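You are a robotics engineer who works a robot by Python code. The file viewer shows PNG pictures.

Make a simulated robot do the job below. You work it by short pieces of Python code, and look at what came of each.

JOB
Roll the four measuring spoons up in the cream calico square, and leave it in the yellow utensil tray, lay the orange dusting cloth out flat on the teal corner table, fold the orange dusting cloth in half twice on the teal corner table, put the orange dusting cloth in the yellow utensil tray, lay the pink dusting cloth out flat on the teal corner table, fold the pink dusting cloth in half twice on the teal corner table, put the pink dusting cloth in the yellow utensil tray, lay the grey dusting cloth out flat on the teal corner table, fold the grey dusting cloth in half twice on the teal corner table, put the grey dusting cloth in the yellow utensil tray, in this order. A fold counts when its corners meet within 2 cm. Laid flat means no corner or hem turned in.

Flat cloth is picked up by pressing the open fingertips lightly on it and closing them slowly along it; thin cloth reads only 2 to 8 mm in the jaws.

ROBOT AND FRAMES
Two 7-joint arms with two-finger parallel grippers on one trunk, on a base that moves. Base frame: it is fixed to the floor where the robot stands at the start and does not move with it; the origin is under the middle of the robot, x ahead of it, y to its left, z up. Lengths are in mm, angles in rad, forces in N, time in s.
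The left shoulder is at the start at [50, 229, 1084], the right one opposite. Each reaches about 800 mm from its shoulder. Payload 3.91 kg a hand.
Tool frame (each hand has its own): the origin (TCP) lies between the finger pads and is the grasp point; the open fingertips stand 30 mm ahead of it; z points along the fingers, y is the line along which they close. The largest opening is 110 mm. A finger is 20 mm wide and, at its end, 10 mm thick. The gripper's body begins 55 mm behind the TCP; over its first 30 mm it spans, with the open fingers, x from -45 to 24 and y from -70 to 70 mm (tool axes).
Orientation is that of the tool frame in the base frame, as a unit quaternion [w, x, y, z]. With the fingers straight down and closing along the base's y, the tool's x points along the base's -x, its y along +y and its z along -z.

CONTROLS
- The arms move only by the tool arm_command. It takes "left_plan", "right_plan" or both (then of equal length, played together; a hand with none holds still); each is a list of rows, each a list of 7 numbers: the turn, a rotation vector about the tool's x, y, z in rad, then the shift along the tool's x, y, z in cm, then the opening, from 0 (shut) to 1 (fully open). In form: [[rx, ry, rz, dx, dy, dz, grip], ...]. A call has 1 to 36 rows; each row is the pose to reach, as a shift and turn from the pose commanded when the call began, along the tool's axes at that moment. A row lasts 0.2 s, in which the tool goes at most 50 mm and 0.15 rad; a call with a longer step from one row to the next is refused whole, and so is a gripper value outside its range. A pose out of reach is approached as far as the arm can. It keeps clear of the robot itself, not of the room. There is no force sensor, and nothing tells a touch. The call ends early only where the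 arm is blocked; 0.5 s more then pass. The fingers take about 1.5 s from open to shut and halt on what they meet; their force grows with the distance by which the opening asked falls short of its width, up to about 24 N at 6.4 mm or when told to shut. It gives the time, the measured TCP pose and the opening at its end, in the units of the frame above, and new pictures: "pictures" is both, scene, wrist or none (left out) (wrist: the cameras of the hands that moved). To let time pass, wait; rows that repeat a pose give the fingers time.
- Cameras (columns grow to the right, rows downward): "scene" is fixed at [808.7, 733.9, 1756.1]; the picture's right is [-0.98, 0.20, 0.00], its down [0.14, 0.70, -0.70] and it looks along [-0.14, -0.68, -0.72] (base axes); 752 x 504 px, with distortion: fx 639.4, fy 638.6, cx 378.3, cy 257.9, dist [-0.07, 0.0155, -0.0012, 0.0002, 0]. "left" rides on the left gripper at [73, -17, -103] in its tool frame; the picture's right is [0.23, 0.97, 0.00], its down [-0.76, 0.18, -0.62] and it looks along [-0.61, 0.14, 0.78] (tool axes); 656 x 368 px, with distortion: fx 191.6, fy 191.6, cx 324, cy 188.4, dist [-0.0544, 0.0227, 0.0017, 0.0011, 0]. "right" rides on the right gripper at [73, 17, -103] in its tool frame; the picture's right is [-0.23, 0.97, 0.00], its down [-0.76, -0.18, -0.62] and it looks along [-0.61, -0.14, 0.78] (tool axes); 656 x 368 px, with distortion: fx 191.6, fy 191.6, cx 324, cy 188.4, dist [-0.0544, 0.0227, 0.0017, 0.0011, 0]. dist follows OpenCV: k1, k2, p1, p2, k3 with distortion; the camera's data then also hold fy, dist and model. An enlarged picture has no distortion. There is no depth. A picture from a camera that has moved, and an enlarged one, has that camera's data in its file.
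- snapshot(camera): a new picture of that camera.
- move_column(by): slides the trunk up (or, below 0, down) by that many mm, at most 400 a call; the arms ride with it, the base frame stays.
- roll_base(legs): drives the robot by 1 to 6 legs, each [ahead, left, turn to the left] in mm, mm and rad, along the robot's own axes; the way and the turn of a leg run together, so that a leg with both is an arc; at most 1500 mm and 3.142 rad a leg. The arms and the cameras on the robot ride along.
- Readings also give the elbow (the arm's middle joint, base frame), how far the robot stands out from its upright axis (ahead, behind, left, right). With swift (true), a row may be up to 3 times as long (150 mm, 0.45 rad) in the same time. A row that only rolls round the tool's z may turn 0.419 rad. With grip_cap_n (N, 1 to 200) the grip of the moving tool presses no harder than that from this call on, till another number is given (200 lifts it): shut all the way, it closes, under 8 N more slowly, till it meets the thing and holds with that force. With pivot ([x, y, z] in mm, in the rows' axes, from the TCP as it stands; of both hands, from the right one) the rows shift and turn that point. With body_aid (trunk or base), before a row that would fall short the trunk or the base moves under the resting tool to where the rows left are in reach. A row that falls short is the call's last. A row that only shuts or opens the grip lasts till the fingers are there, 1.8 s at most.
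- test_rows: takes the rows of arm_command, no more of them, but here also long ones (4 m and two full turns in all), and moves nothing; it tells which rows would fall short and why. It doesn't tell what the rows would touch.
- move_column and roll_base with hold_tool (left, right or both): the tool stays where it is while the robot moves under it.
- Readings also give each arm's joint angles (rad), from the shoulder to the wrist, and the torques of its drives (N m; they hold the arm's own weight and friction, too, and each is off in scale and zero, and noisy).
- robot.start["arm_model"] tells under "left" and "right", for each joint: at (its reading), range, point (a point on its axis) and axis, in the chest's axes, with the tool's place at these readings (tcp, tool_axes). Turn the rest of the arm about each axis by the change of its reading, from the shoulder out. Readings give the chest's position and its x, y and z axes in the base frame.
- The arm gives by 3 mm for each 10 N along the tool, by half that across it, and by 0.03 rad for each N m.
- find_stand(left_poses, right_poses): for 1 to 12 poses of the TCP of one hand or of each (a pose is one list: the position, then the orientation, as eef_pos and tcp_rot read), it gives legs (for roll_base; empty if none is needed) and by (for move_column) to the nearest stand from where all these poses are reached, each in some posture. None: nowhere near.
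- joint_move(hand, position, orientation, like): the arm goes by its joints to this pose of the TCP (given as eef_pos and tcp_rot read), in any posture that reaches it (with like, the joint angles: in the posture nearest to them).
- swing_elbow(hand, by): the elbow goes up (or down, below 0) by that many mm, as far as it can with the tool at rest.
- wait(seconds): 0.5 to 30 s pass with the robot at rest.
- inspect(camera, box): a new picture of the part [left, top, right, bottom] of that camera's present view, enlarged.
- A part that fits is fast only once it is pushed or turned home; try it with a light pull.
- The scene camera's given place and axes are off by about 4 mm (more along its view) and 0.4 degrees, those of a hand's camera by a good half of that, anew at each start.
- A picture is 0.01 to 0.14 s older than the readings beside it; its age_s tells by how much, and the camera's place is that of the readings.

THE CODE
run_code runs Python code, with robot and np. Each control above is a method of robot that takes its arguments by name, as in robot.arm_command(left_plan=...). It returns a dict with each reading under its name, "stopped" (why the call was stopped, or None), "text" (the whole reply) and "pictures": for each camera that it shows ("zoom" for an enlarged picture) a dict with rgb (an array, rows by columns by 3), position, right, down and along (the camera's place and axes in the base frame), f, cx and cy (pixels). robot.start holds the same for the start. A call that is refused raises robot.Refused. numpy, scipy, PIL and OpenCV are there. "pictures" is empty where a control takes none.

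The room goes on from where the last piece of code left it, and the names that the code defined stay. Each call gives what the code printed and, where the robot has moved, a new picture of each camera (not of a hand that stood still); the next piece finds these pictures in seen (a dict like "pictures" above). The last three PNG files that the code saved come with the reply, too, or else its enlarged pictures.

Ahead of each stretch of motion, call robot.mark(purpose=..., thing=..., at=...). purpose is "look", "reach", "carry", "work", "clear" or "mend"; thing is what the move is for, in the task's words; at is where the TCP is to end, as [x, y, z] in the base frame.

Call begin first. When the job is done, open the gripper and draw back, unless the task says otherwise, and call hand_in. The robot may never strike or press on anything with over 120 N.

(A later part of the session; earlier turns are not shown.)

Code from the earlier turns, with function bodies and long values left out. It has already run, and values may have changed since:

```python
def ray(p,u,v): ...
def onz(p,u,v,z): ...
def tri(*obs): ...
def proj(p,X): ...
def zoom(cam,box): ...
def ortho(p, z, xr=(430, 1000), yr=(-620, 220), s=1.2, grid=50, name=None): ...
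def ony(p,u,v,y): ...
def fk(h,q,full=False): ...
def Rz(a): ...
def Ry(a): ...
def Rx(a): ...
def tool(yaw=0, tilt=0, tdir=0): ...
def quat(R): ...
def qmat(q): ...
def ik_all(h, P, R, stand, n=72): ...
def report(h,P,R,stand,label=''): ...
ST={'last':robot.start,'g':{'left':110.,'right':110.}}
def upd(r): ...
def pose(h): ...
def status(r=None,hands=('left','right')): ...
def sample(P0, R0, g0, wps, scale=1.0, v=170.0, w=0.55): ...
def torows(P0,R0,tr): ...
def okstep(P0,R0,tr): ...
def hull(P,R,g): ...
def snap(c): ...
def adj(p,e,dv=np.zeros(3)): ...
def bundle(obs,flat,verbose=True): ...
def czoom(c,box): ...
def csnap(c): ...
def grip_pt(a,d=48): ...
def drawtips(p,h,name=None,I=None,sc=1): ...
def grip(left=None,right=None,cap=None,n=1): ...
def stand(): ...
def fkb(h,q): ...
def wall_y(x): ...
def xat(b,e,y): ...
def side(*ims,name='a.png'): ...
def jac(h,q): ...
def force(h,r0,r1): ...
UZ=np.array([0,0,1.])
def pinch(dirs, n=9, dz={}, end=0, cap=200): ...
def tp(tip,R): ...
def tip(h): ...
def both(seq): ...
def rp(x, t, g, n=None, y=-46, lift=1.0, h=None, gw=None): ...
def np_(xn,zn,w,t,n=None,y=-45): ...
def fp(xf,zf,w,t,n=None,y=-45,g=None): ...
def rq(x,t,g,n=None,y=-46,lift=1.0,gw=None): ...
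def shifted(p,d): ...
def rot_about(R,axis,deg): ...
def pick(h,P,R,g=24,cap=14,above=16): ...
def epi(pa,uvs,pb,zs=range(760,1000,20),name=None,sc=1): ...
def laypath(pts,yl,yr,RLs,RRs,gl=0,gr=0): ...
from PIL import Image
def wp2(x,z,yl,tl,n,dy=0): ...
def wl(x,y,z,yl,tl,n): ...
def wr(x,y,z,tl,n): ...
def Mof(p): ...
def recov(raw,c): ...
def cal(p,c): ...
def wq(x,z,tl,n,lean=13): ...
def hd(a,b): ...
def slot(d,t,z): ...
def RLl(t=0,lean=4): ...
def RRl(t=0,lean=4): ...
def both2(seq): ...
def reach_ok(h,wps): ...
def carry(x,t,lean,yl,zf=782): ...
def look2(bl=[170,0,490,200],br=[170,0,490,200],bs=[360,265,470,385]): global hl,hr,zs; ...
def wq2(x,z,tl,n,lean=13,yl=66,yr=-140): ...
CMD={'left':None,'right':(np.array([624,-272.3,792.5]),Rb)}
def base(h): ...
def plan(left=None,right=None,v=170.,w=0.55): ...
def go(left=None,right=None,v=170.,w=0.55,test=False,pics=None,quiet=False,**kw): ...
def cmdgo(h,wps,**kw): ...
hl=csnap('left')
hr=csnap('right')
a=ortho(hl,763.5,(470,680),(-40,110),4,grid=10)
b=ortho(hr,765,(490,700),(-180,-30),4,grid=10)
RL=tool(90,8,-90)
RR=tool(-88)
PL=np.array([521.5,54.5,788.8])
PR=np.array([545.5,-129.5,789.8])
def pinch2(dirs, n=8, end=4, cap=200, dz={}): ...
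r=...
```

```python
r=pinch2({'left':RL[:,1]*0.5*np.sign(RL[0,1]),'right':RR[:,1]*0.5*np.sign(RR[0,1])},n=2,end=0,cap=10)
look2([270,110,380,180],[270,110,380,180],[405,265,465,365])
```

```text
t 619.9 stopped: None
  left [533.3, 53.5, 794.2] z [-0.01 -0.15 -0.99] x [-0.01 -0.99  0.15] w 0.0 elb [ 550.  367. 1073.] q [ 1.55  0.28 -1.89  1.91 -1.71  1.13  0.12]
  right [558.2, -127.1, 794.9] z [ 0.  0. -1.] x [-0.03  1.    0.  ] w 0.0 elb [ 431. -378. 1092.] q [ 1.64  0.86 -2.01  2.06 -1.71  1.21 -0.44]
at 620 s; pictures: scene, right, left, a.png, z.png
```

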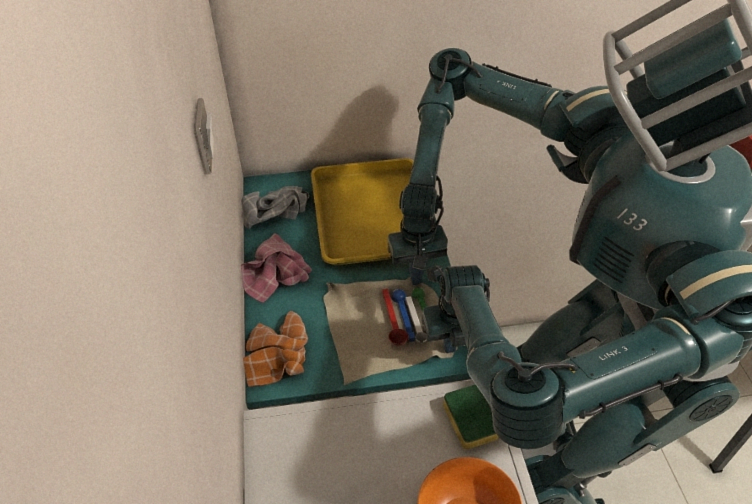

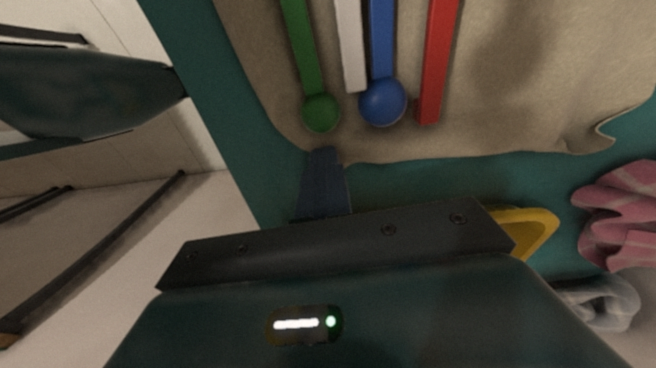

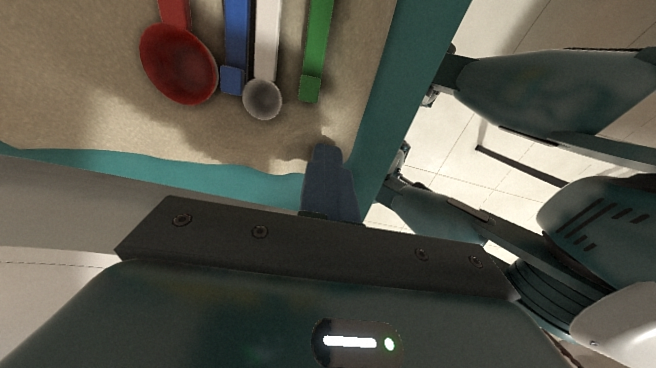

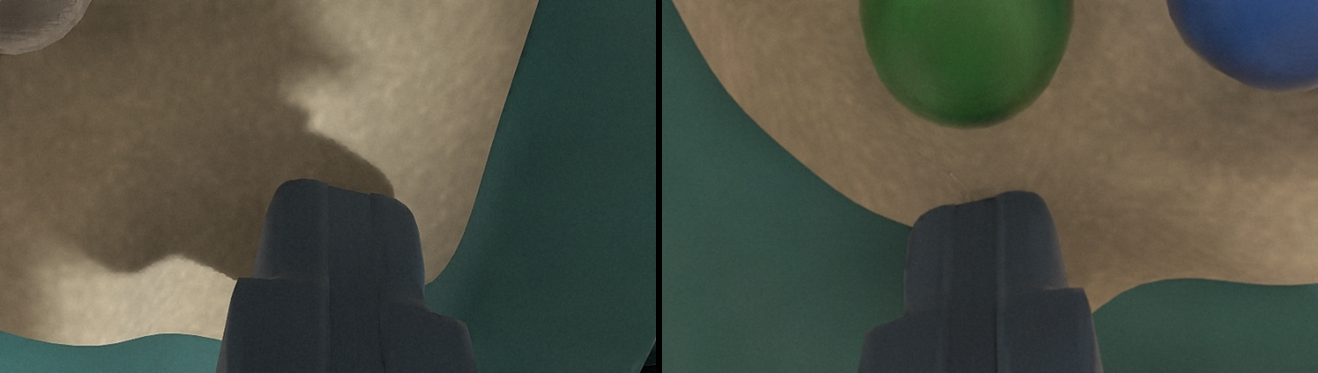

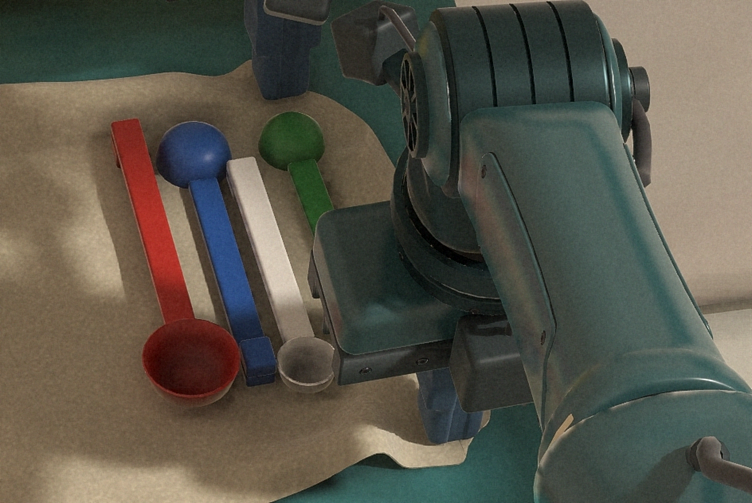

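```python
robot.mark(purpose='mend',thing='cream calico square',at=[553,-128,810])
r=go(left=[([533.5,54.5,799],RL,0,2),([528,54.5,810],RL,34,3)],right=[([559,-129.5,800],RR,0,2),([553,-128,811],RR,34,3)],grip_cap_n=200)
hl=csnap('left');hr=csnap('right')
a=ortho(hl,763.5,(470,680),(-40,110),4,grid=10);b=ortho(hr,765,(490,700),(-180,-30),4,grid=10);side(a,b,name='a.png')
zs=czoom('scene',[390,265,470,375]);Image.fromarray(zs['rgb']).save('z.png')
```

```text
t 621.4 stopped: None
  left [527.4, 54.7, 810.6] z [-0.01 -0.14 -0.99] x [ 0.   -0.99  0.14] w 34.5 elb [ 550.  369. 1082.] q [ 1.58  0.29 -1.87  1.95 -1.69  1.16  0.15]
  right [552.6, -127.9, 811.7] z [-0.  0. -1.] x [-0.03  1.    0.  ] w 34.5 elb [ 426. -383. 1099.] q [ 1.68  0.88 -1.99  2.1  -1.68  1.24 -0.43]
at 621 s; pictures: scene, right, left, a.png, z.png
```

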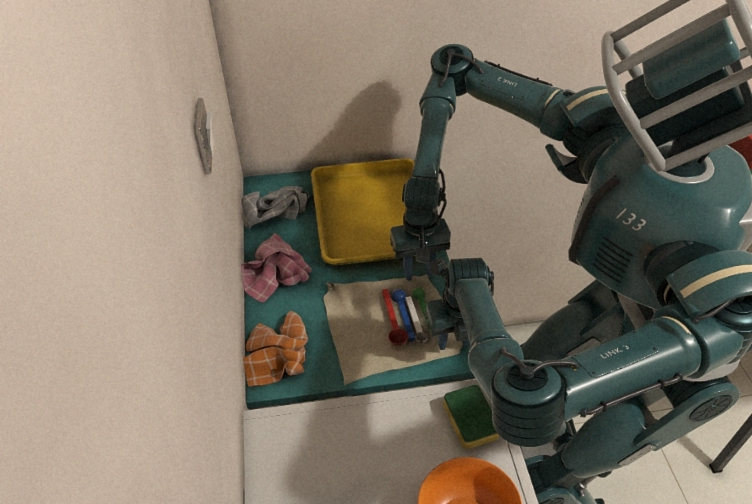

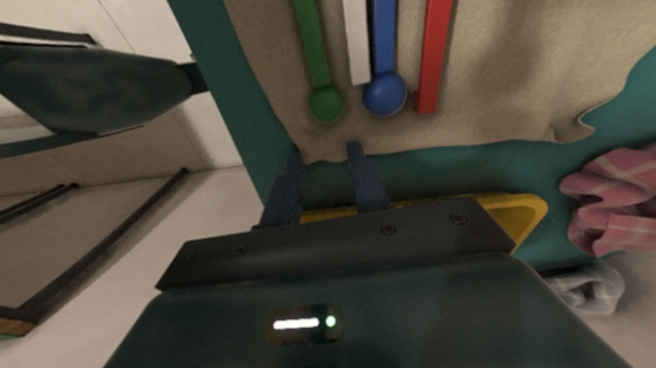

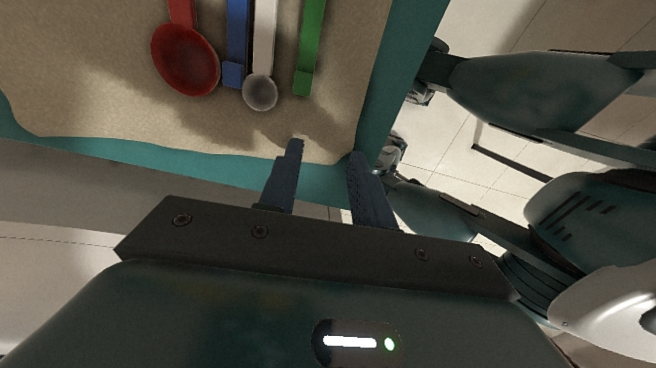

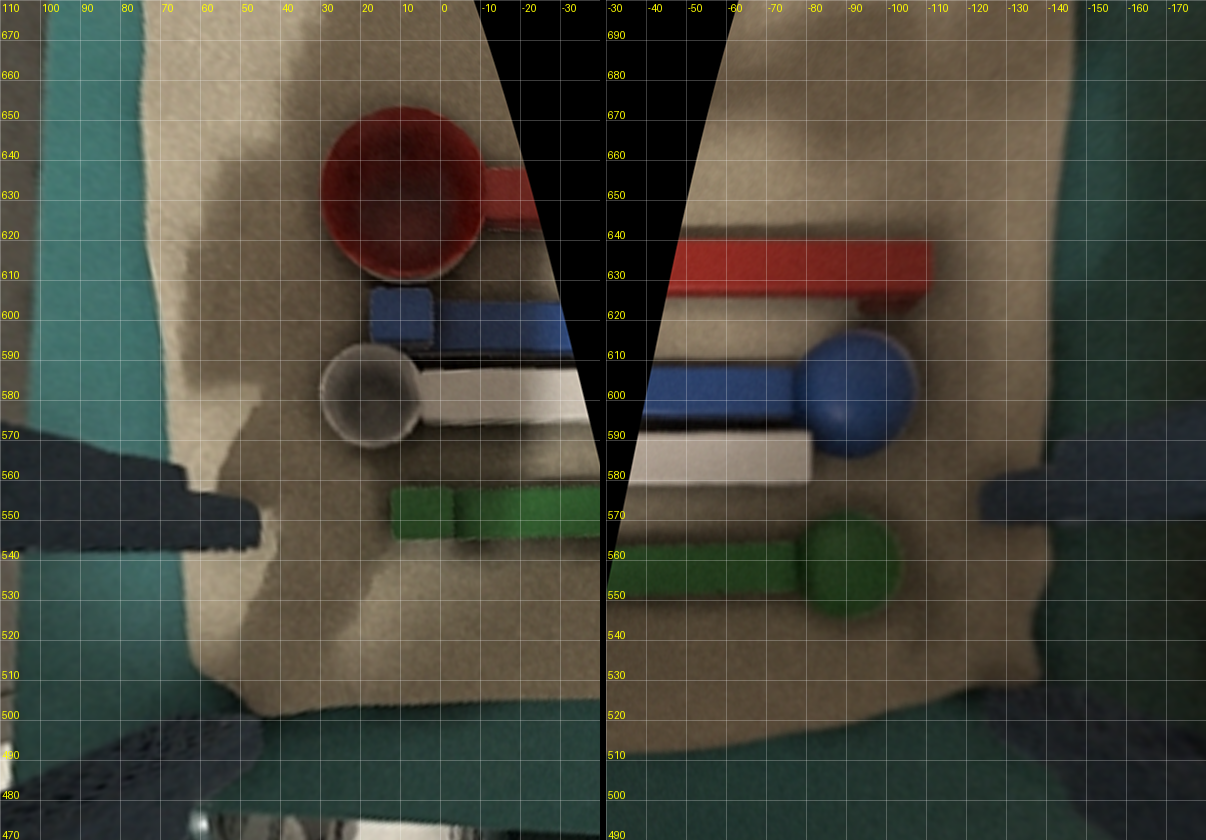

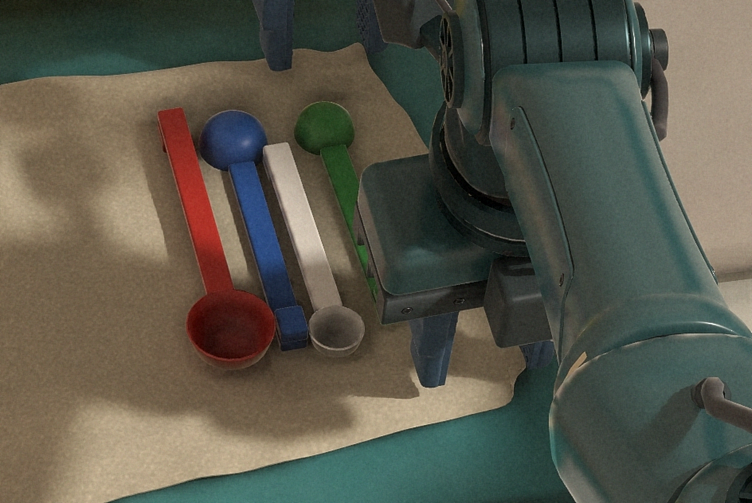

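```python
PL=np.array([531.5,52.5,789.5]);PR=np.array([557.5,-126.5,790.3])
robot.mark(purpose='reach',thing='cream calico square',at=[float(v) for v in PR])
r0=ST['last']
r=go(left=[(PL+[0,0,9],RL,34,2),(PL,RL,34,3)],right=[(PR+[0,0,9],RR,34,2),(PR,RR,34,3)])
dL=RL[:,1]*np.sign(RL[0,1]);dR=RR[:,1]*np.sign(RR[0,1])
if not r['stopped']:
    r=pinch2({'left':dL*0.2,'right':dR*0.2},n=5,end=20)
look2([260,100,390,180],[260,100,390,180],[405,265,465,365])
```

```text
t 623.0 stopped: None
  left [530.5, 52.1, 794.3] z [ 0.   -0.14 -0.99] x [ 0.   -0.99  0.14] w 34.3 elb [ 550.  364. 1072.] q [ 1.55  0.27 -1.89  1.91 -1.72  1.14  0.14]
  right [557.0, -125.0, 794.7] z [ 0.01  0.   -1.  ] x [-0.04  1.    0.  ] w 33.6 elb [ 432. -378. 1091.] q [ 1.64  0.86 -2.    2.06 -1.72  1.21 -0.43]
t 626.2 stopped: None
  left [533.0, 52.2, 794.2] z [ 0.   -0.14 -0.99] x [-0.   -0.99  0.14] w 19.6 elb [ 550.  366. 1072.] q [ 1.55  0.28 -1.89  1.91 -1.72  1.13  0.13]
  right [560.7, -125.3, 794.7] z [ 0. -0. -1.] x [-0.03  1.   -0.  ] w 18.9 elb [ 434. -376. 1091.] q [ 1.63  0.85 -2.    2.05 -1.72  1.22 -0.43]
at 626 s; pictures: scene, right, left, a.png, z.png
```

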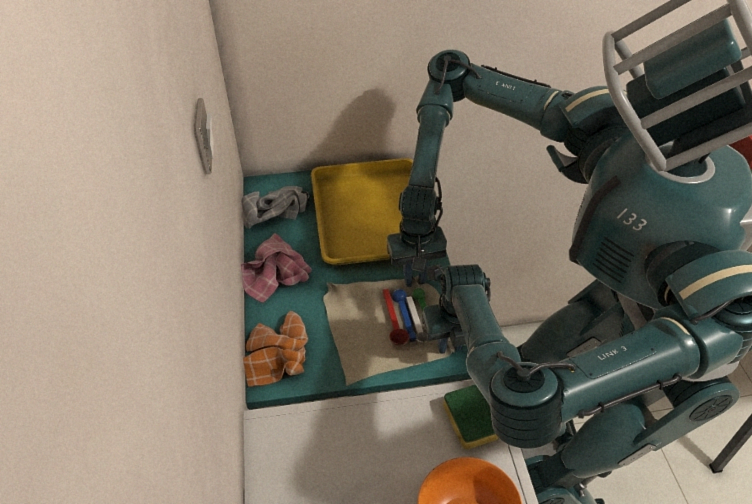

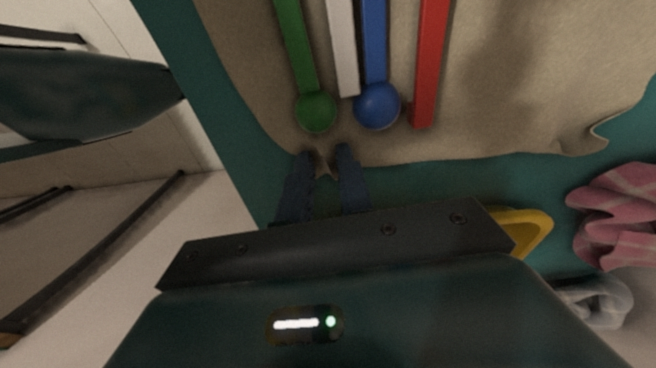

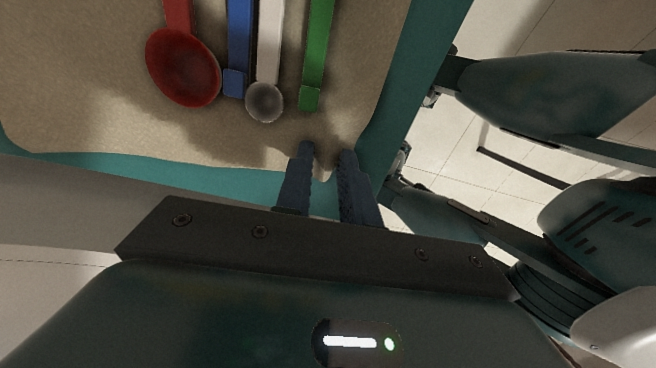

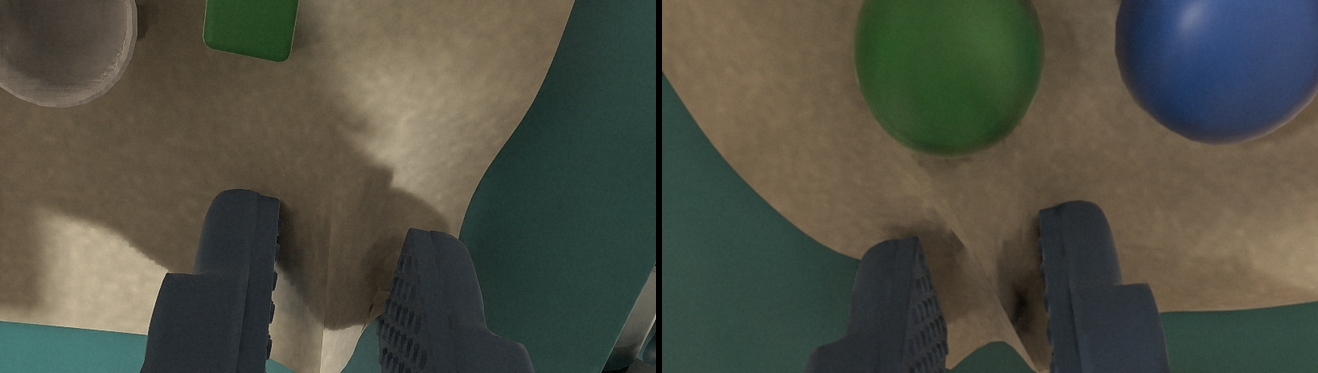

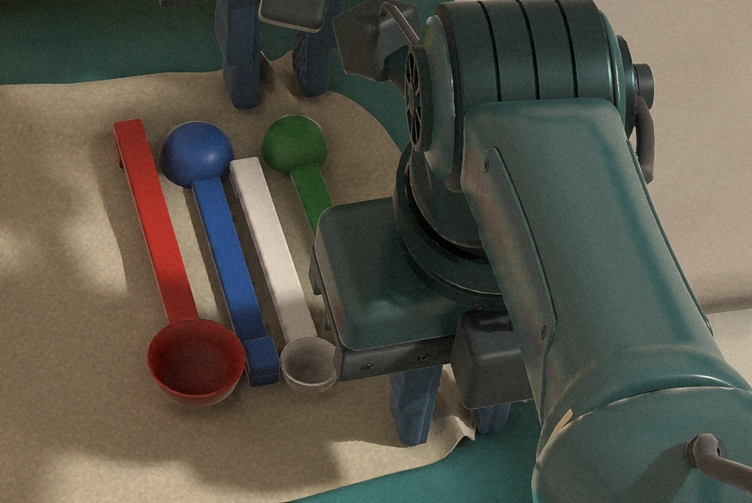

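```python
r=pinch2({'left':dL*0.25,'right':dR*0.25},n=4,end=4.5)
r=pinch2({'left':dL*0,'right':dR*0},n=3,end=0,cap=5,dz={'left':4.5,'right':4.5})
look2([260,100,390,180],[260,100,390,180],[405,265,465,365])
```

```text
t 628.1 stopped: None
  left [536.9, 51.9, 794.4] z [ 0.   -0.14 -0.99] x [-0.01 -0.99  0.14] w 4.4 elb [ 550.  366. 1071.] q [ 1.55  0.28 -1.88  1.9  -1.72  1.13  0.11]
  right [564.1, -125.0, 794.9] z [ 0. -0. -1.] x [-0.03  1.   -0.  ] w 4.6 elb [ 436. -374. 1093.] q [ 1.65  0.84 -2.01  2.04 -1.7   1.21 -0.44]
t 629.2 stopped: None
  left [537.5, 52.5, 794.3] z [-0.   -0.14 -0.99] x [ 0.   -0.99  0.14] w 2.3 elb [ 550.  367. 1071.] q [ 1.55  0.28 -1.88  1.9  -1.71  1.14  0.12]
  right [564.5, -125.4, 795.5] z [-0. -0. -1.] x [-0.03  1.   -0.  ] w 2.5 elb [ 435. -374. 1093.] q [ 1.65  0.84 -2.01  2.04 -1.7   1.21 -0.44]
at 629 s; pictures: scene, right, left, a.png, z.png
```

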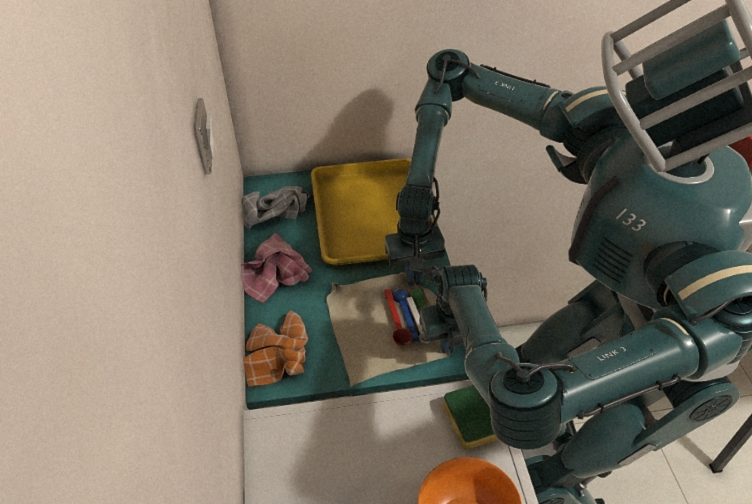

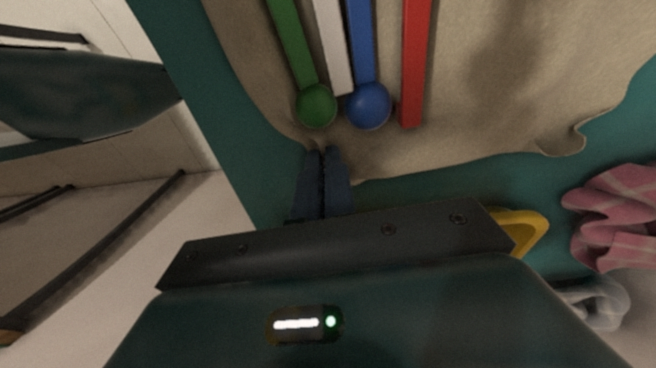

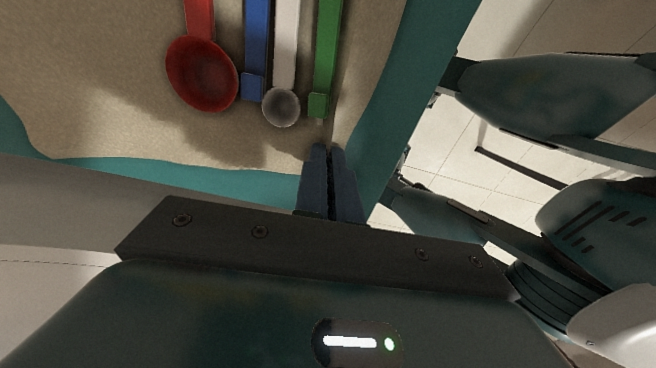

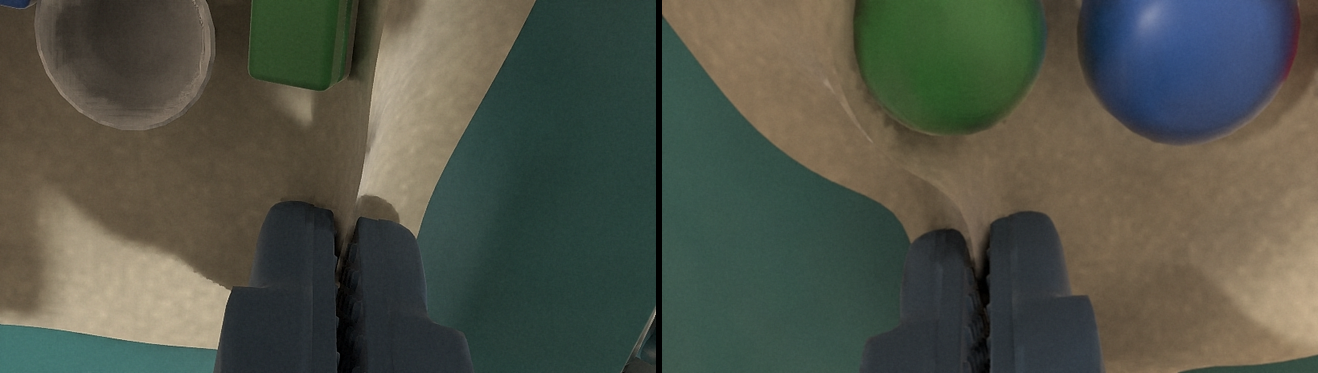

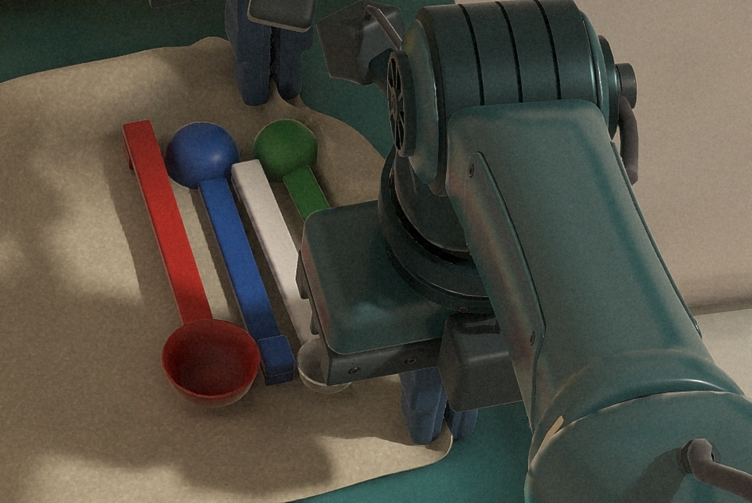

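```python
def RL2(t,lean=8): return rot_about(tool(90,lean,-90),[0,1,0],-t)
def RR2(t,lean=0): return rot_about(tool(-88,lean,90),[0,1,0],-t)
print(RL2(-20)[:,2],RR2(-20)[:,2])
def fl(seq,ll=8,lr=0):
    L=[];Rr=[]
    for (xl,yl,zl),(xr,yr,zr),t,g,n in seq:
        a=RL2(t,ll);b=RR2(t,lr)
        L.append((tp([xl,yl,zl],a),a,g,n));Rr.append((tp([xr,yr,zr],b),b,g,n))
    return dict(left=L,right=Rr)
print(tip('left'),tip('right'))
robot.mark(purpose='work',thing='cream calico square',at=[590,-126,838])
r=go(**fl([((543,48.5,785),(567,-126,783),-2,0,4),((560,48.5,806),(577,-126,799),-6,0,4),((580,48.5,818),(590,-126,808),-10,0,4)]))
look2(bs=[375,255,470,375])
```

```text
[-0.33869163 -0.1391731  -0.9305476 ] [-0.34202014  0.         -0.93969262]
[537.37905805  48.22391526 764.60655843] [ 564.45829946 -125.44314056  765.50006   ]
t 632.0 stopped: None
  left [584.7, 52.8, 847.4] z [-0.18 -0.14 -0.97] x [ 0.03 -0.99  0.13] w 2.3 elb [ 550.  367. 1086.] q [ 1.58  0.28 -1.75  1.65 -1.37  1.29 -0.2 ]
  right [594.9, -125.2, 837.4] z [-0.17  0.01 -0.99] x [-0.03  1.    0.01] w 2.5 elb [ 453. -356. 1108.] q [ 1.69  0.76 -1.92  1.81 -1.4   1.38 -0.65]
at 632 s; pictures: scene, right, left, a.png, z.png
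```

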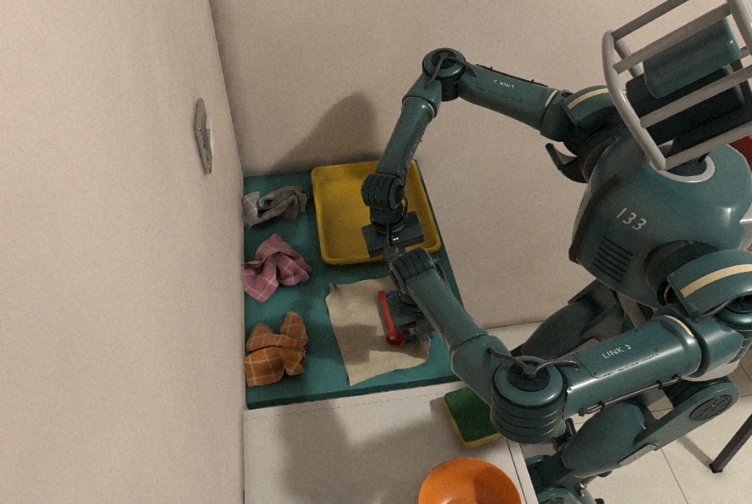

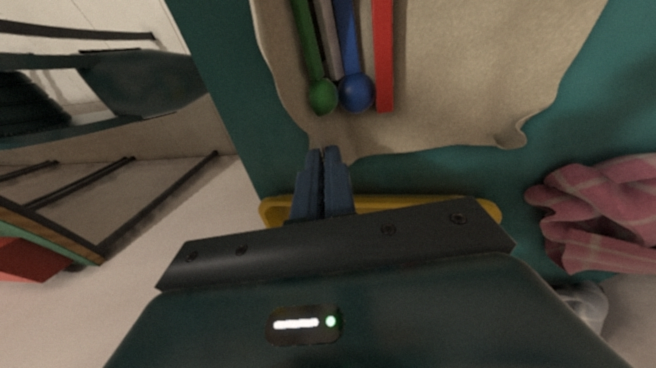

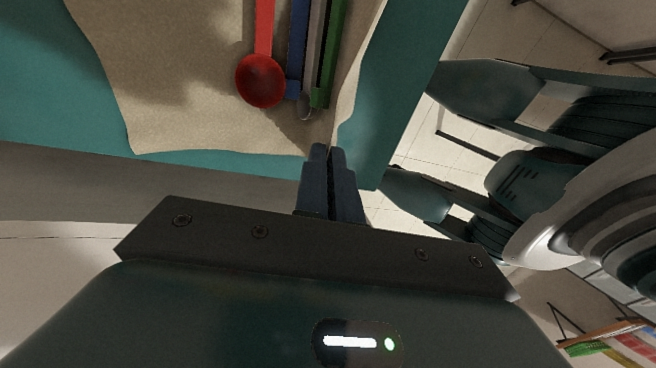

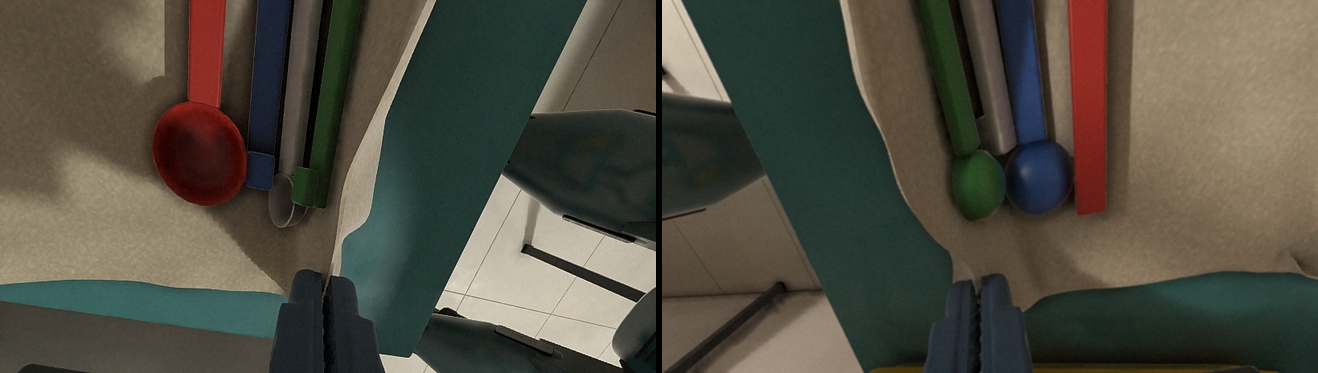

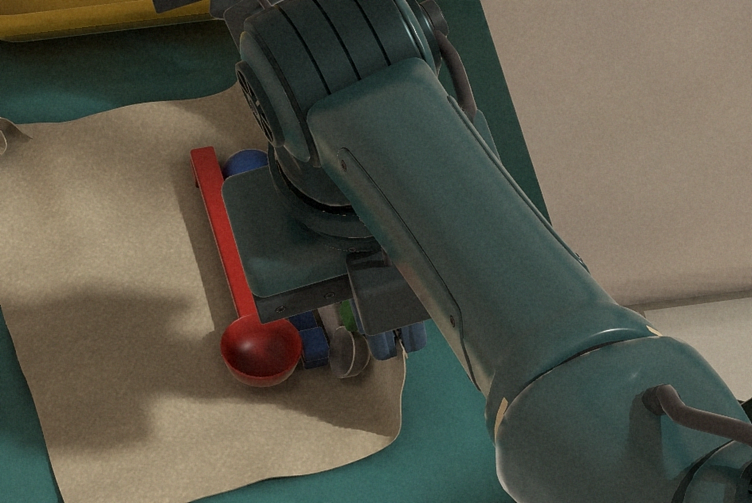

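```python
hl=csnap('left');hr=csnap('right')
a=ortho(hl,778,(520,730),(-60,90),4,grid=10);b=ortho(hr,778,(520,730),(-170,-20),4,grid=10);side(a,b,name='a.png')
zl=czoom('left',[200,0,440,160]);zr=czoom('right',[220,0,460,160]);side(zl['rgb'],zr['rgb'],name='b.png')
```

```text
at 632 s; pictures: a.png, b.png
```

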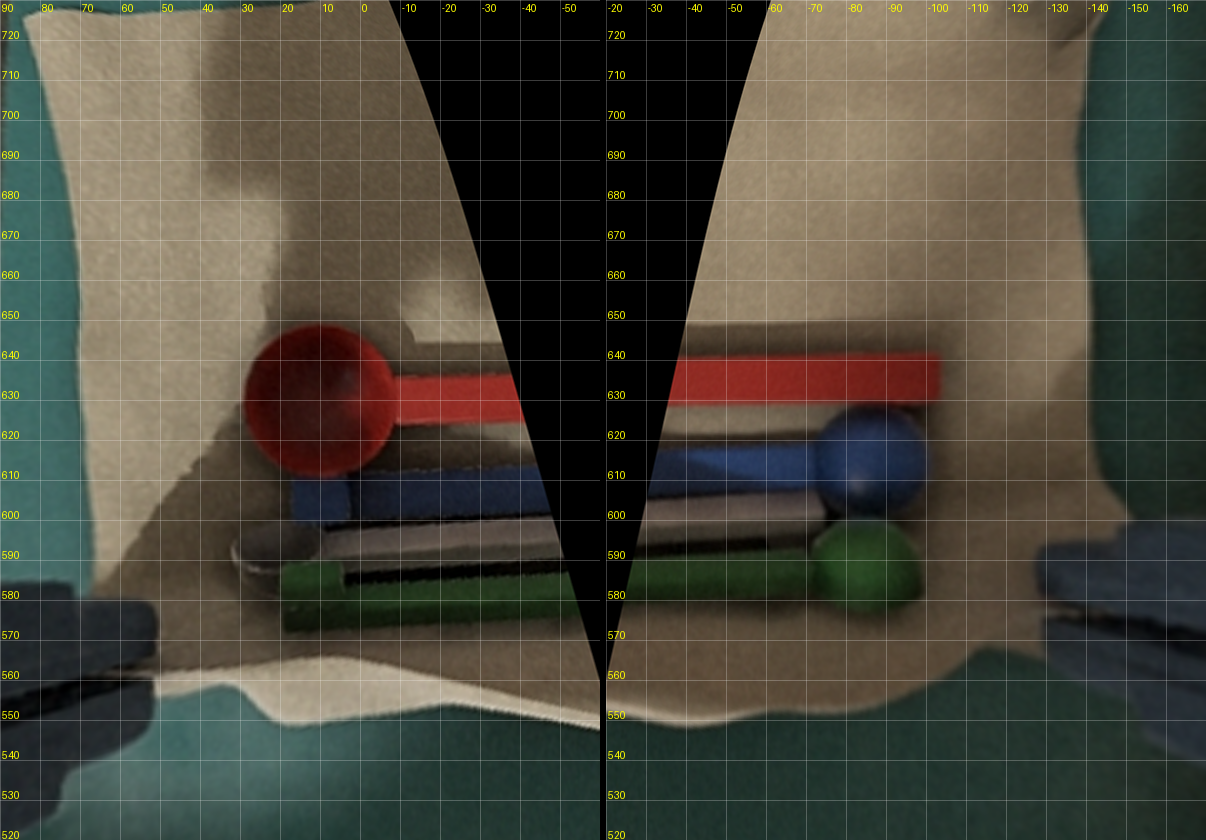

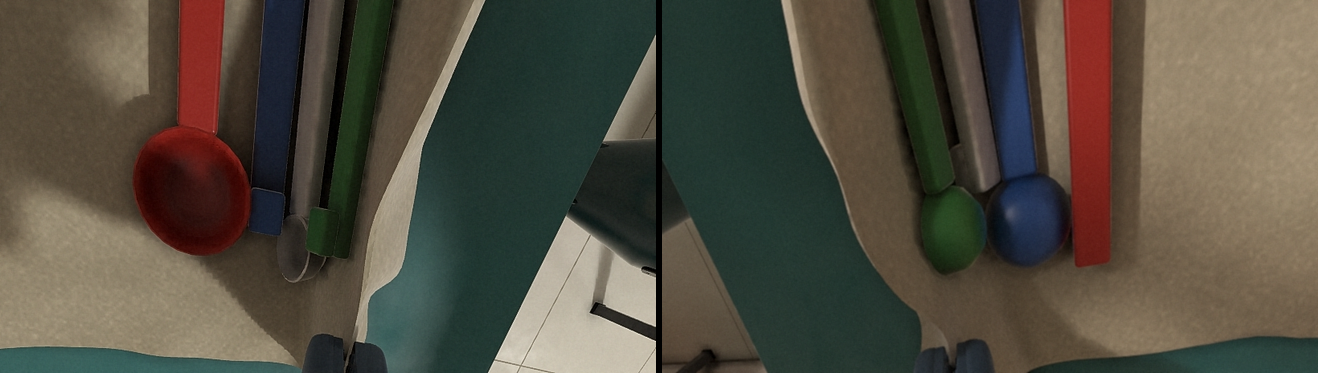

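```python
robot.mark(purpose='work',thing='cream calico square',at=[622,-126,838])
r=go(**fl([((594,49,821),(602,-127,811),-14,0,3),((610,49,820),(615,-127,811),-18,0,3)]))
hl=csnap('left');hr=csnap('right')
a=ortho(hl,778,(540,750),(-60,90),4,grid=10);b=ortho(hr,778,(540,750),(-170,-20),4,grid=10);side(a,b,name='a.png')
zl=czoom('left',[200,0,440,160]);zr=czoom('right',[220,0,460,160]);side(zl['rgb'],zr['rgb'],name='b.png')
zs=czoom('scene',[345,265,440,375]);Image.fromarray(zs['rgb']).save('z.png')
```

```text
t 633.6 stopped: None
  left [618.8, 53.0, 847.4] z [-0.31 -0.14 -0.94] x [ 0.04 -0.99  0.13] w 2.3 elb [ 552.  349. 1071.] q [ 1.53  0.22 -1.71  1.38 -1.23  1.41 -0.4 ]
  right [624.1, -126.3, 839.2] z [-0.31  0.   -0.95] x [-0.03  1.    0.01] w 2.5 elb [ 476. -329. 1101.] q [ 1.65  0.65 -1.9   1.56 -1.27  1.51 -0.8 ]
at 634 s; pictures: scene, right, left, a.png, b.png, z.png
```

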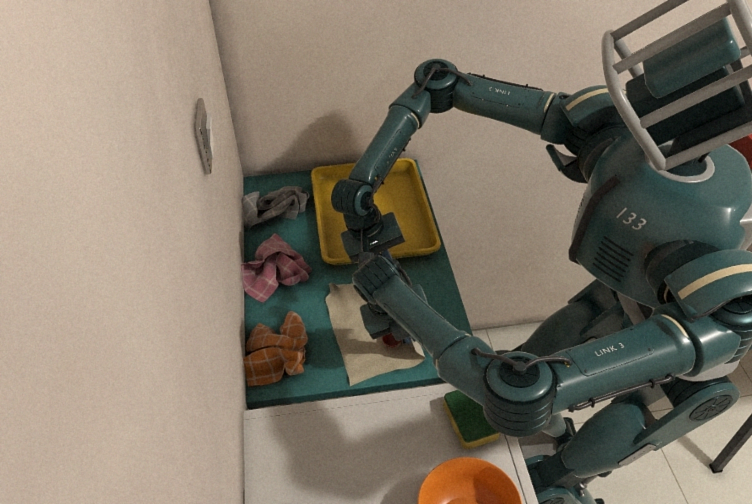

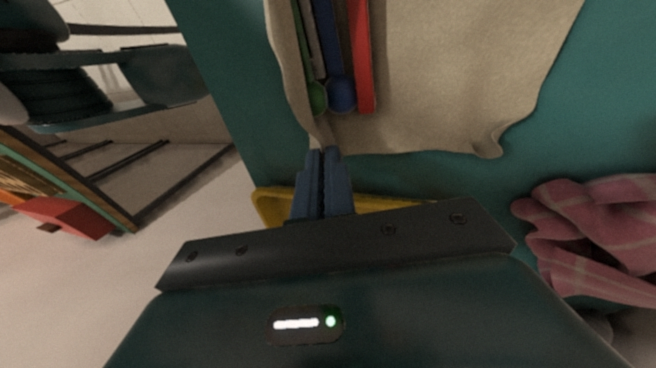

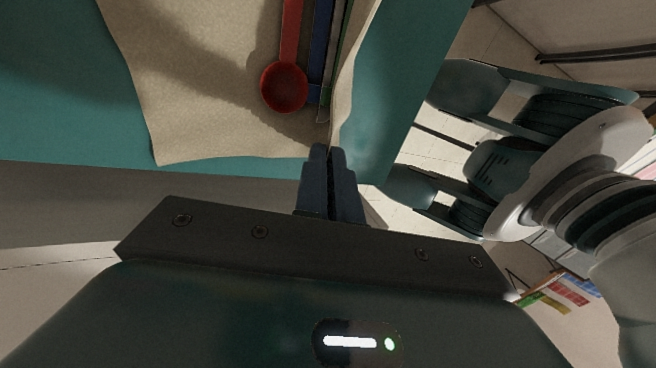

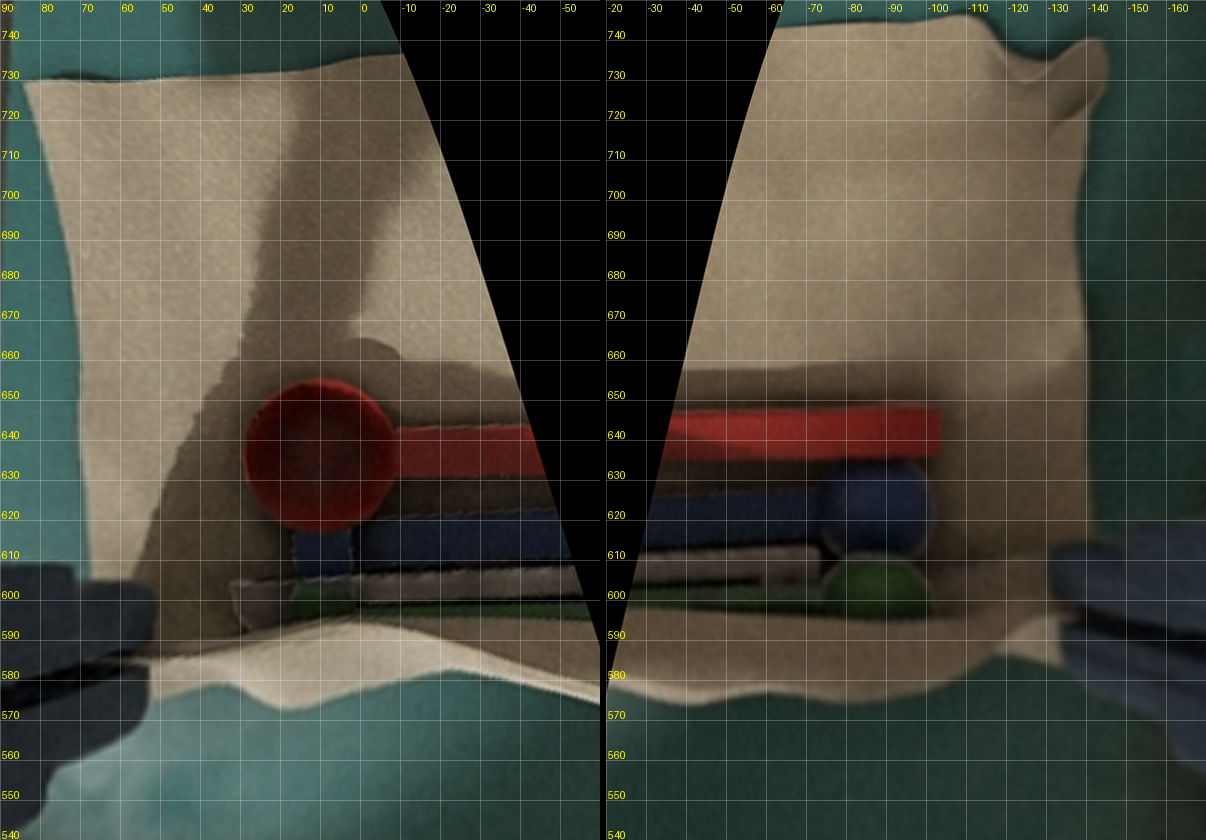

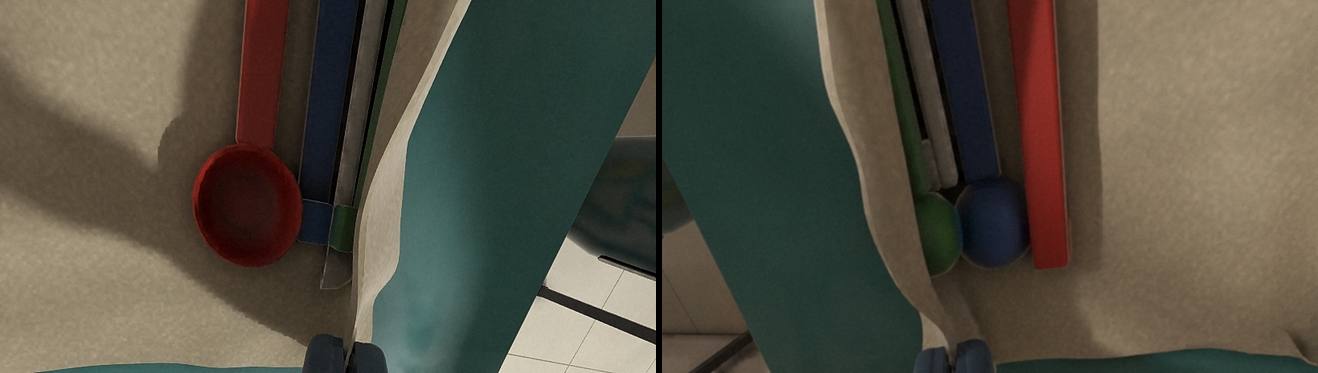

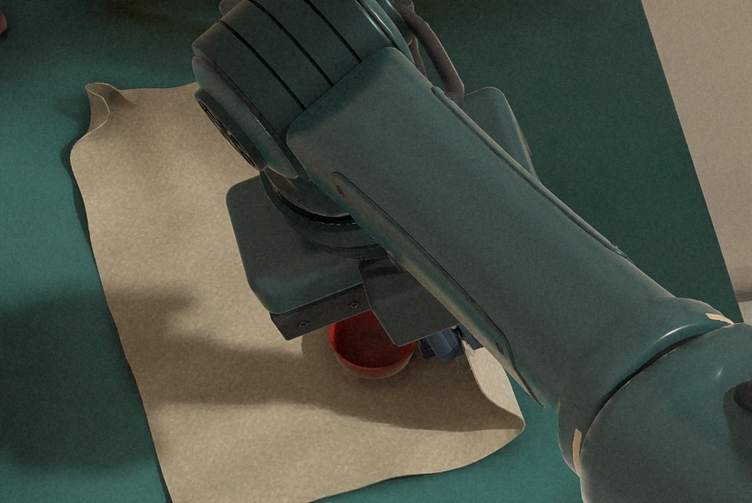

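```python
robot.mark(purpose='work',thing='cream calico square',at=[655,-127,828])
r=go(**fl([((627,50,815),(630,-128,808),-22,0,3),((643,50,806),(644,-128,801),-25,0,3)]))
hl=csnap('left');hr=csnap('right')
a=ortho(hl,785,(560,770),(-60,90),4,grid=10);b=ortho(hr,785,(560,770),(-170,-20),4,grid=10);side(a,b,name='a.png')
zl=czoom('left',[200,0,440,160]);zr=czoom('right',[220,0,460,160]);side(zl['rgb'],zr['rgb'],name='b.png')
zs=czoom('scene',[345,265,440,375]);Image.fromarray(zs['rgb']).save('z.png')
```

```text
t 635.7 stopped: None
  left [654.3, 54.2, 832.2] z [-0.42 -0.13 -0.9 ] x [ 0.06 -0.99  0.12] w 2.3 elb [ 553.  315. 1053.] q [ 1.47  0.11 -1.69  1.05 -1.16  1.54 -0.6 ]
  right [656.5, -127.2, 828.0] z [-0.42 -0.   -0.91] x [-0.03  1.    0.01] w 2.5 elb [ 500. -291. 1084.] q [ 1.58  0.51 -1.89  1.24 -1.19  1.63 -0.96]
at 636 s; pictures: scene, right, left, a.png, b.png, z.png
```

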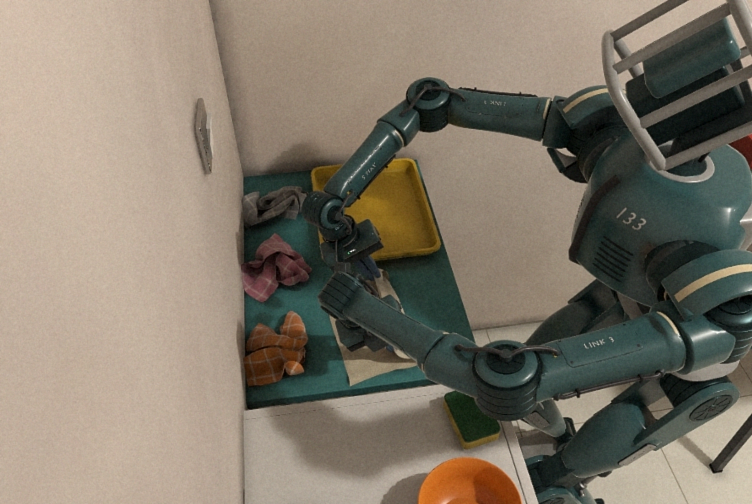

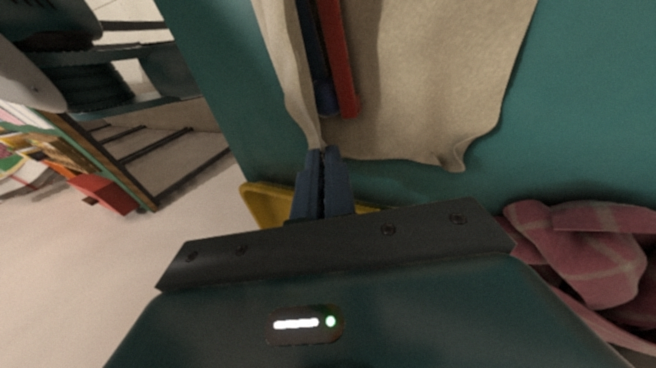

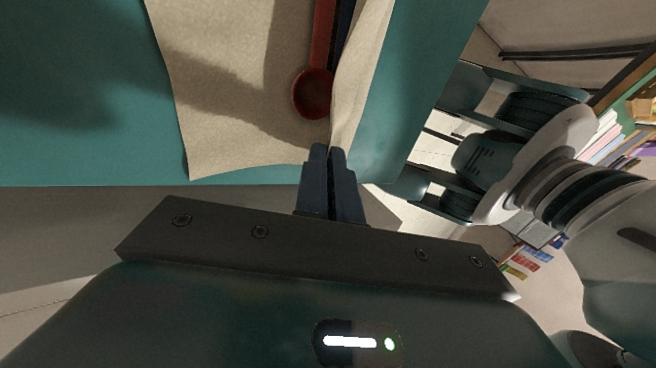

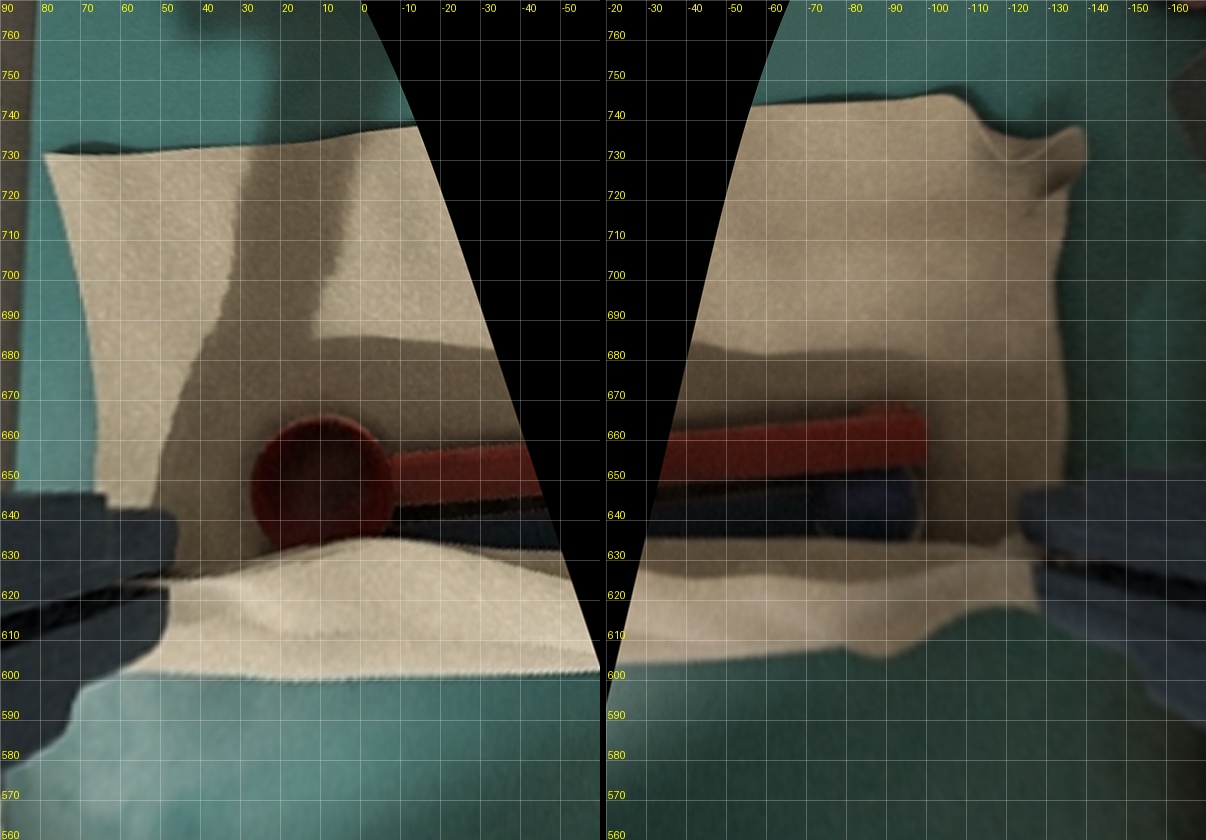

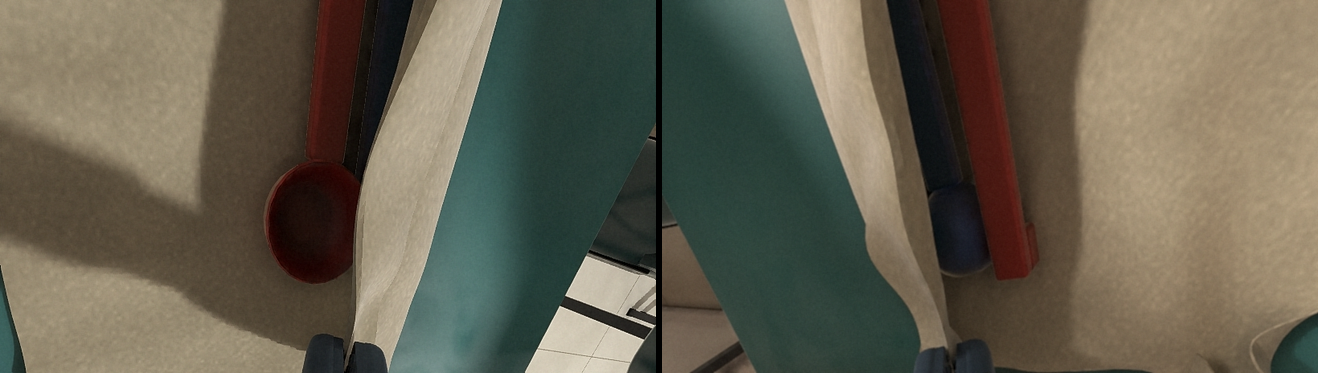

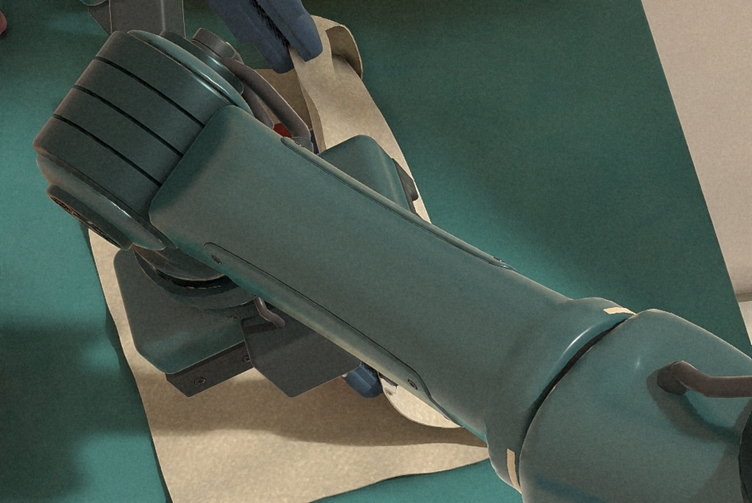

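```python
robot.mark(purpose='work',thing='cream calico square',at=[652,-128,820])
r=go(**fl([((649,51,798),(649,-128,795),-12,0,3),((653,51,790),(653,-128,789),3,0,3)]))
r=go(**fl([((646,51,790),(646,-128,789),3,16,2),((635,51,791),(635,-128,790),3,40,3)]),grip_cap_n=200)
zl=czoom('left',[200,0,440,170]);zr=czoom('right',[220,0,460,170]);side(zl['rgb'],zr['rgb'],name='b.png')
zs=czoom('scene',[345,265,440,375]);Image.fromarray(zs['rgb']).save('z.png')
```

```text
t 637.5 stopped: None
  left [650.5, 55.0, 819.5] z [ 0.05 -0.14 -0.99] x [-0.01 -0.99  0.14] w 2.3 elb [ 552.  358. 1084.] q [ 1.58  0.25 -1.83  1.54 -1.57  1.17 -0.25]
  right [651.4, -127.0, 819.3] z [ 0.05 -0.   -1.  ] x [-0.03  1.   -0.  ] w 2.5 elb [ 461. -347. 1107.] q [ 1.68  0.72 -1.97  1.74 -1.58  1.21 -0.63]
t 639.0 stopped: None
  left [633.0, 55.1, 819.6] z [ 0.05 -0.14 -0.99] x [-0.01 -0.99  0.14] w 39.8 elb [ 551.  362. 1086.] q [ 1.58  0.27 -1.84  1.61 -1.59  1.16 -0.18]
  right [632.7, -127.2, 819.6] z [ 0.05 -0.   -1.  ] x [-0.04  1.   -0.  ] w 39.8 elb [ 454. -355. 1108.] q [ 1.69  0.76 -1.98  1.82 -1.61  1.21 -0.58]
at 639 s; pictures: scene, right, left, b.png, z.png
```

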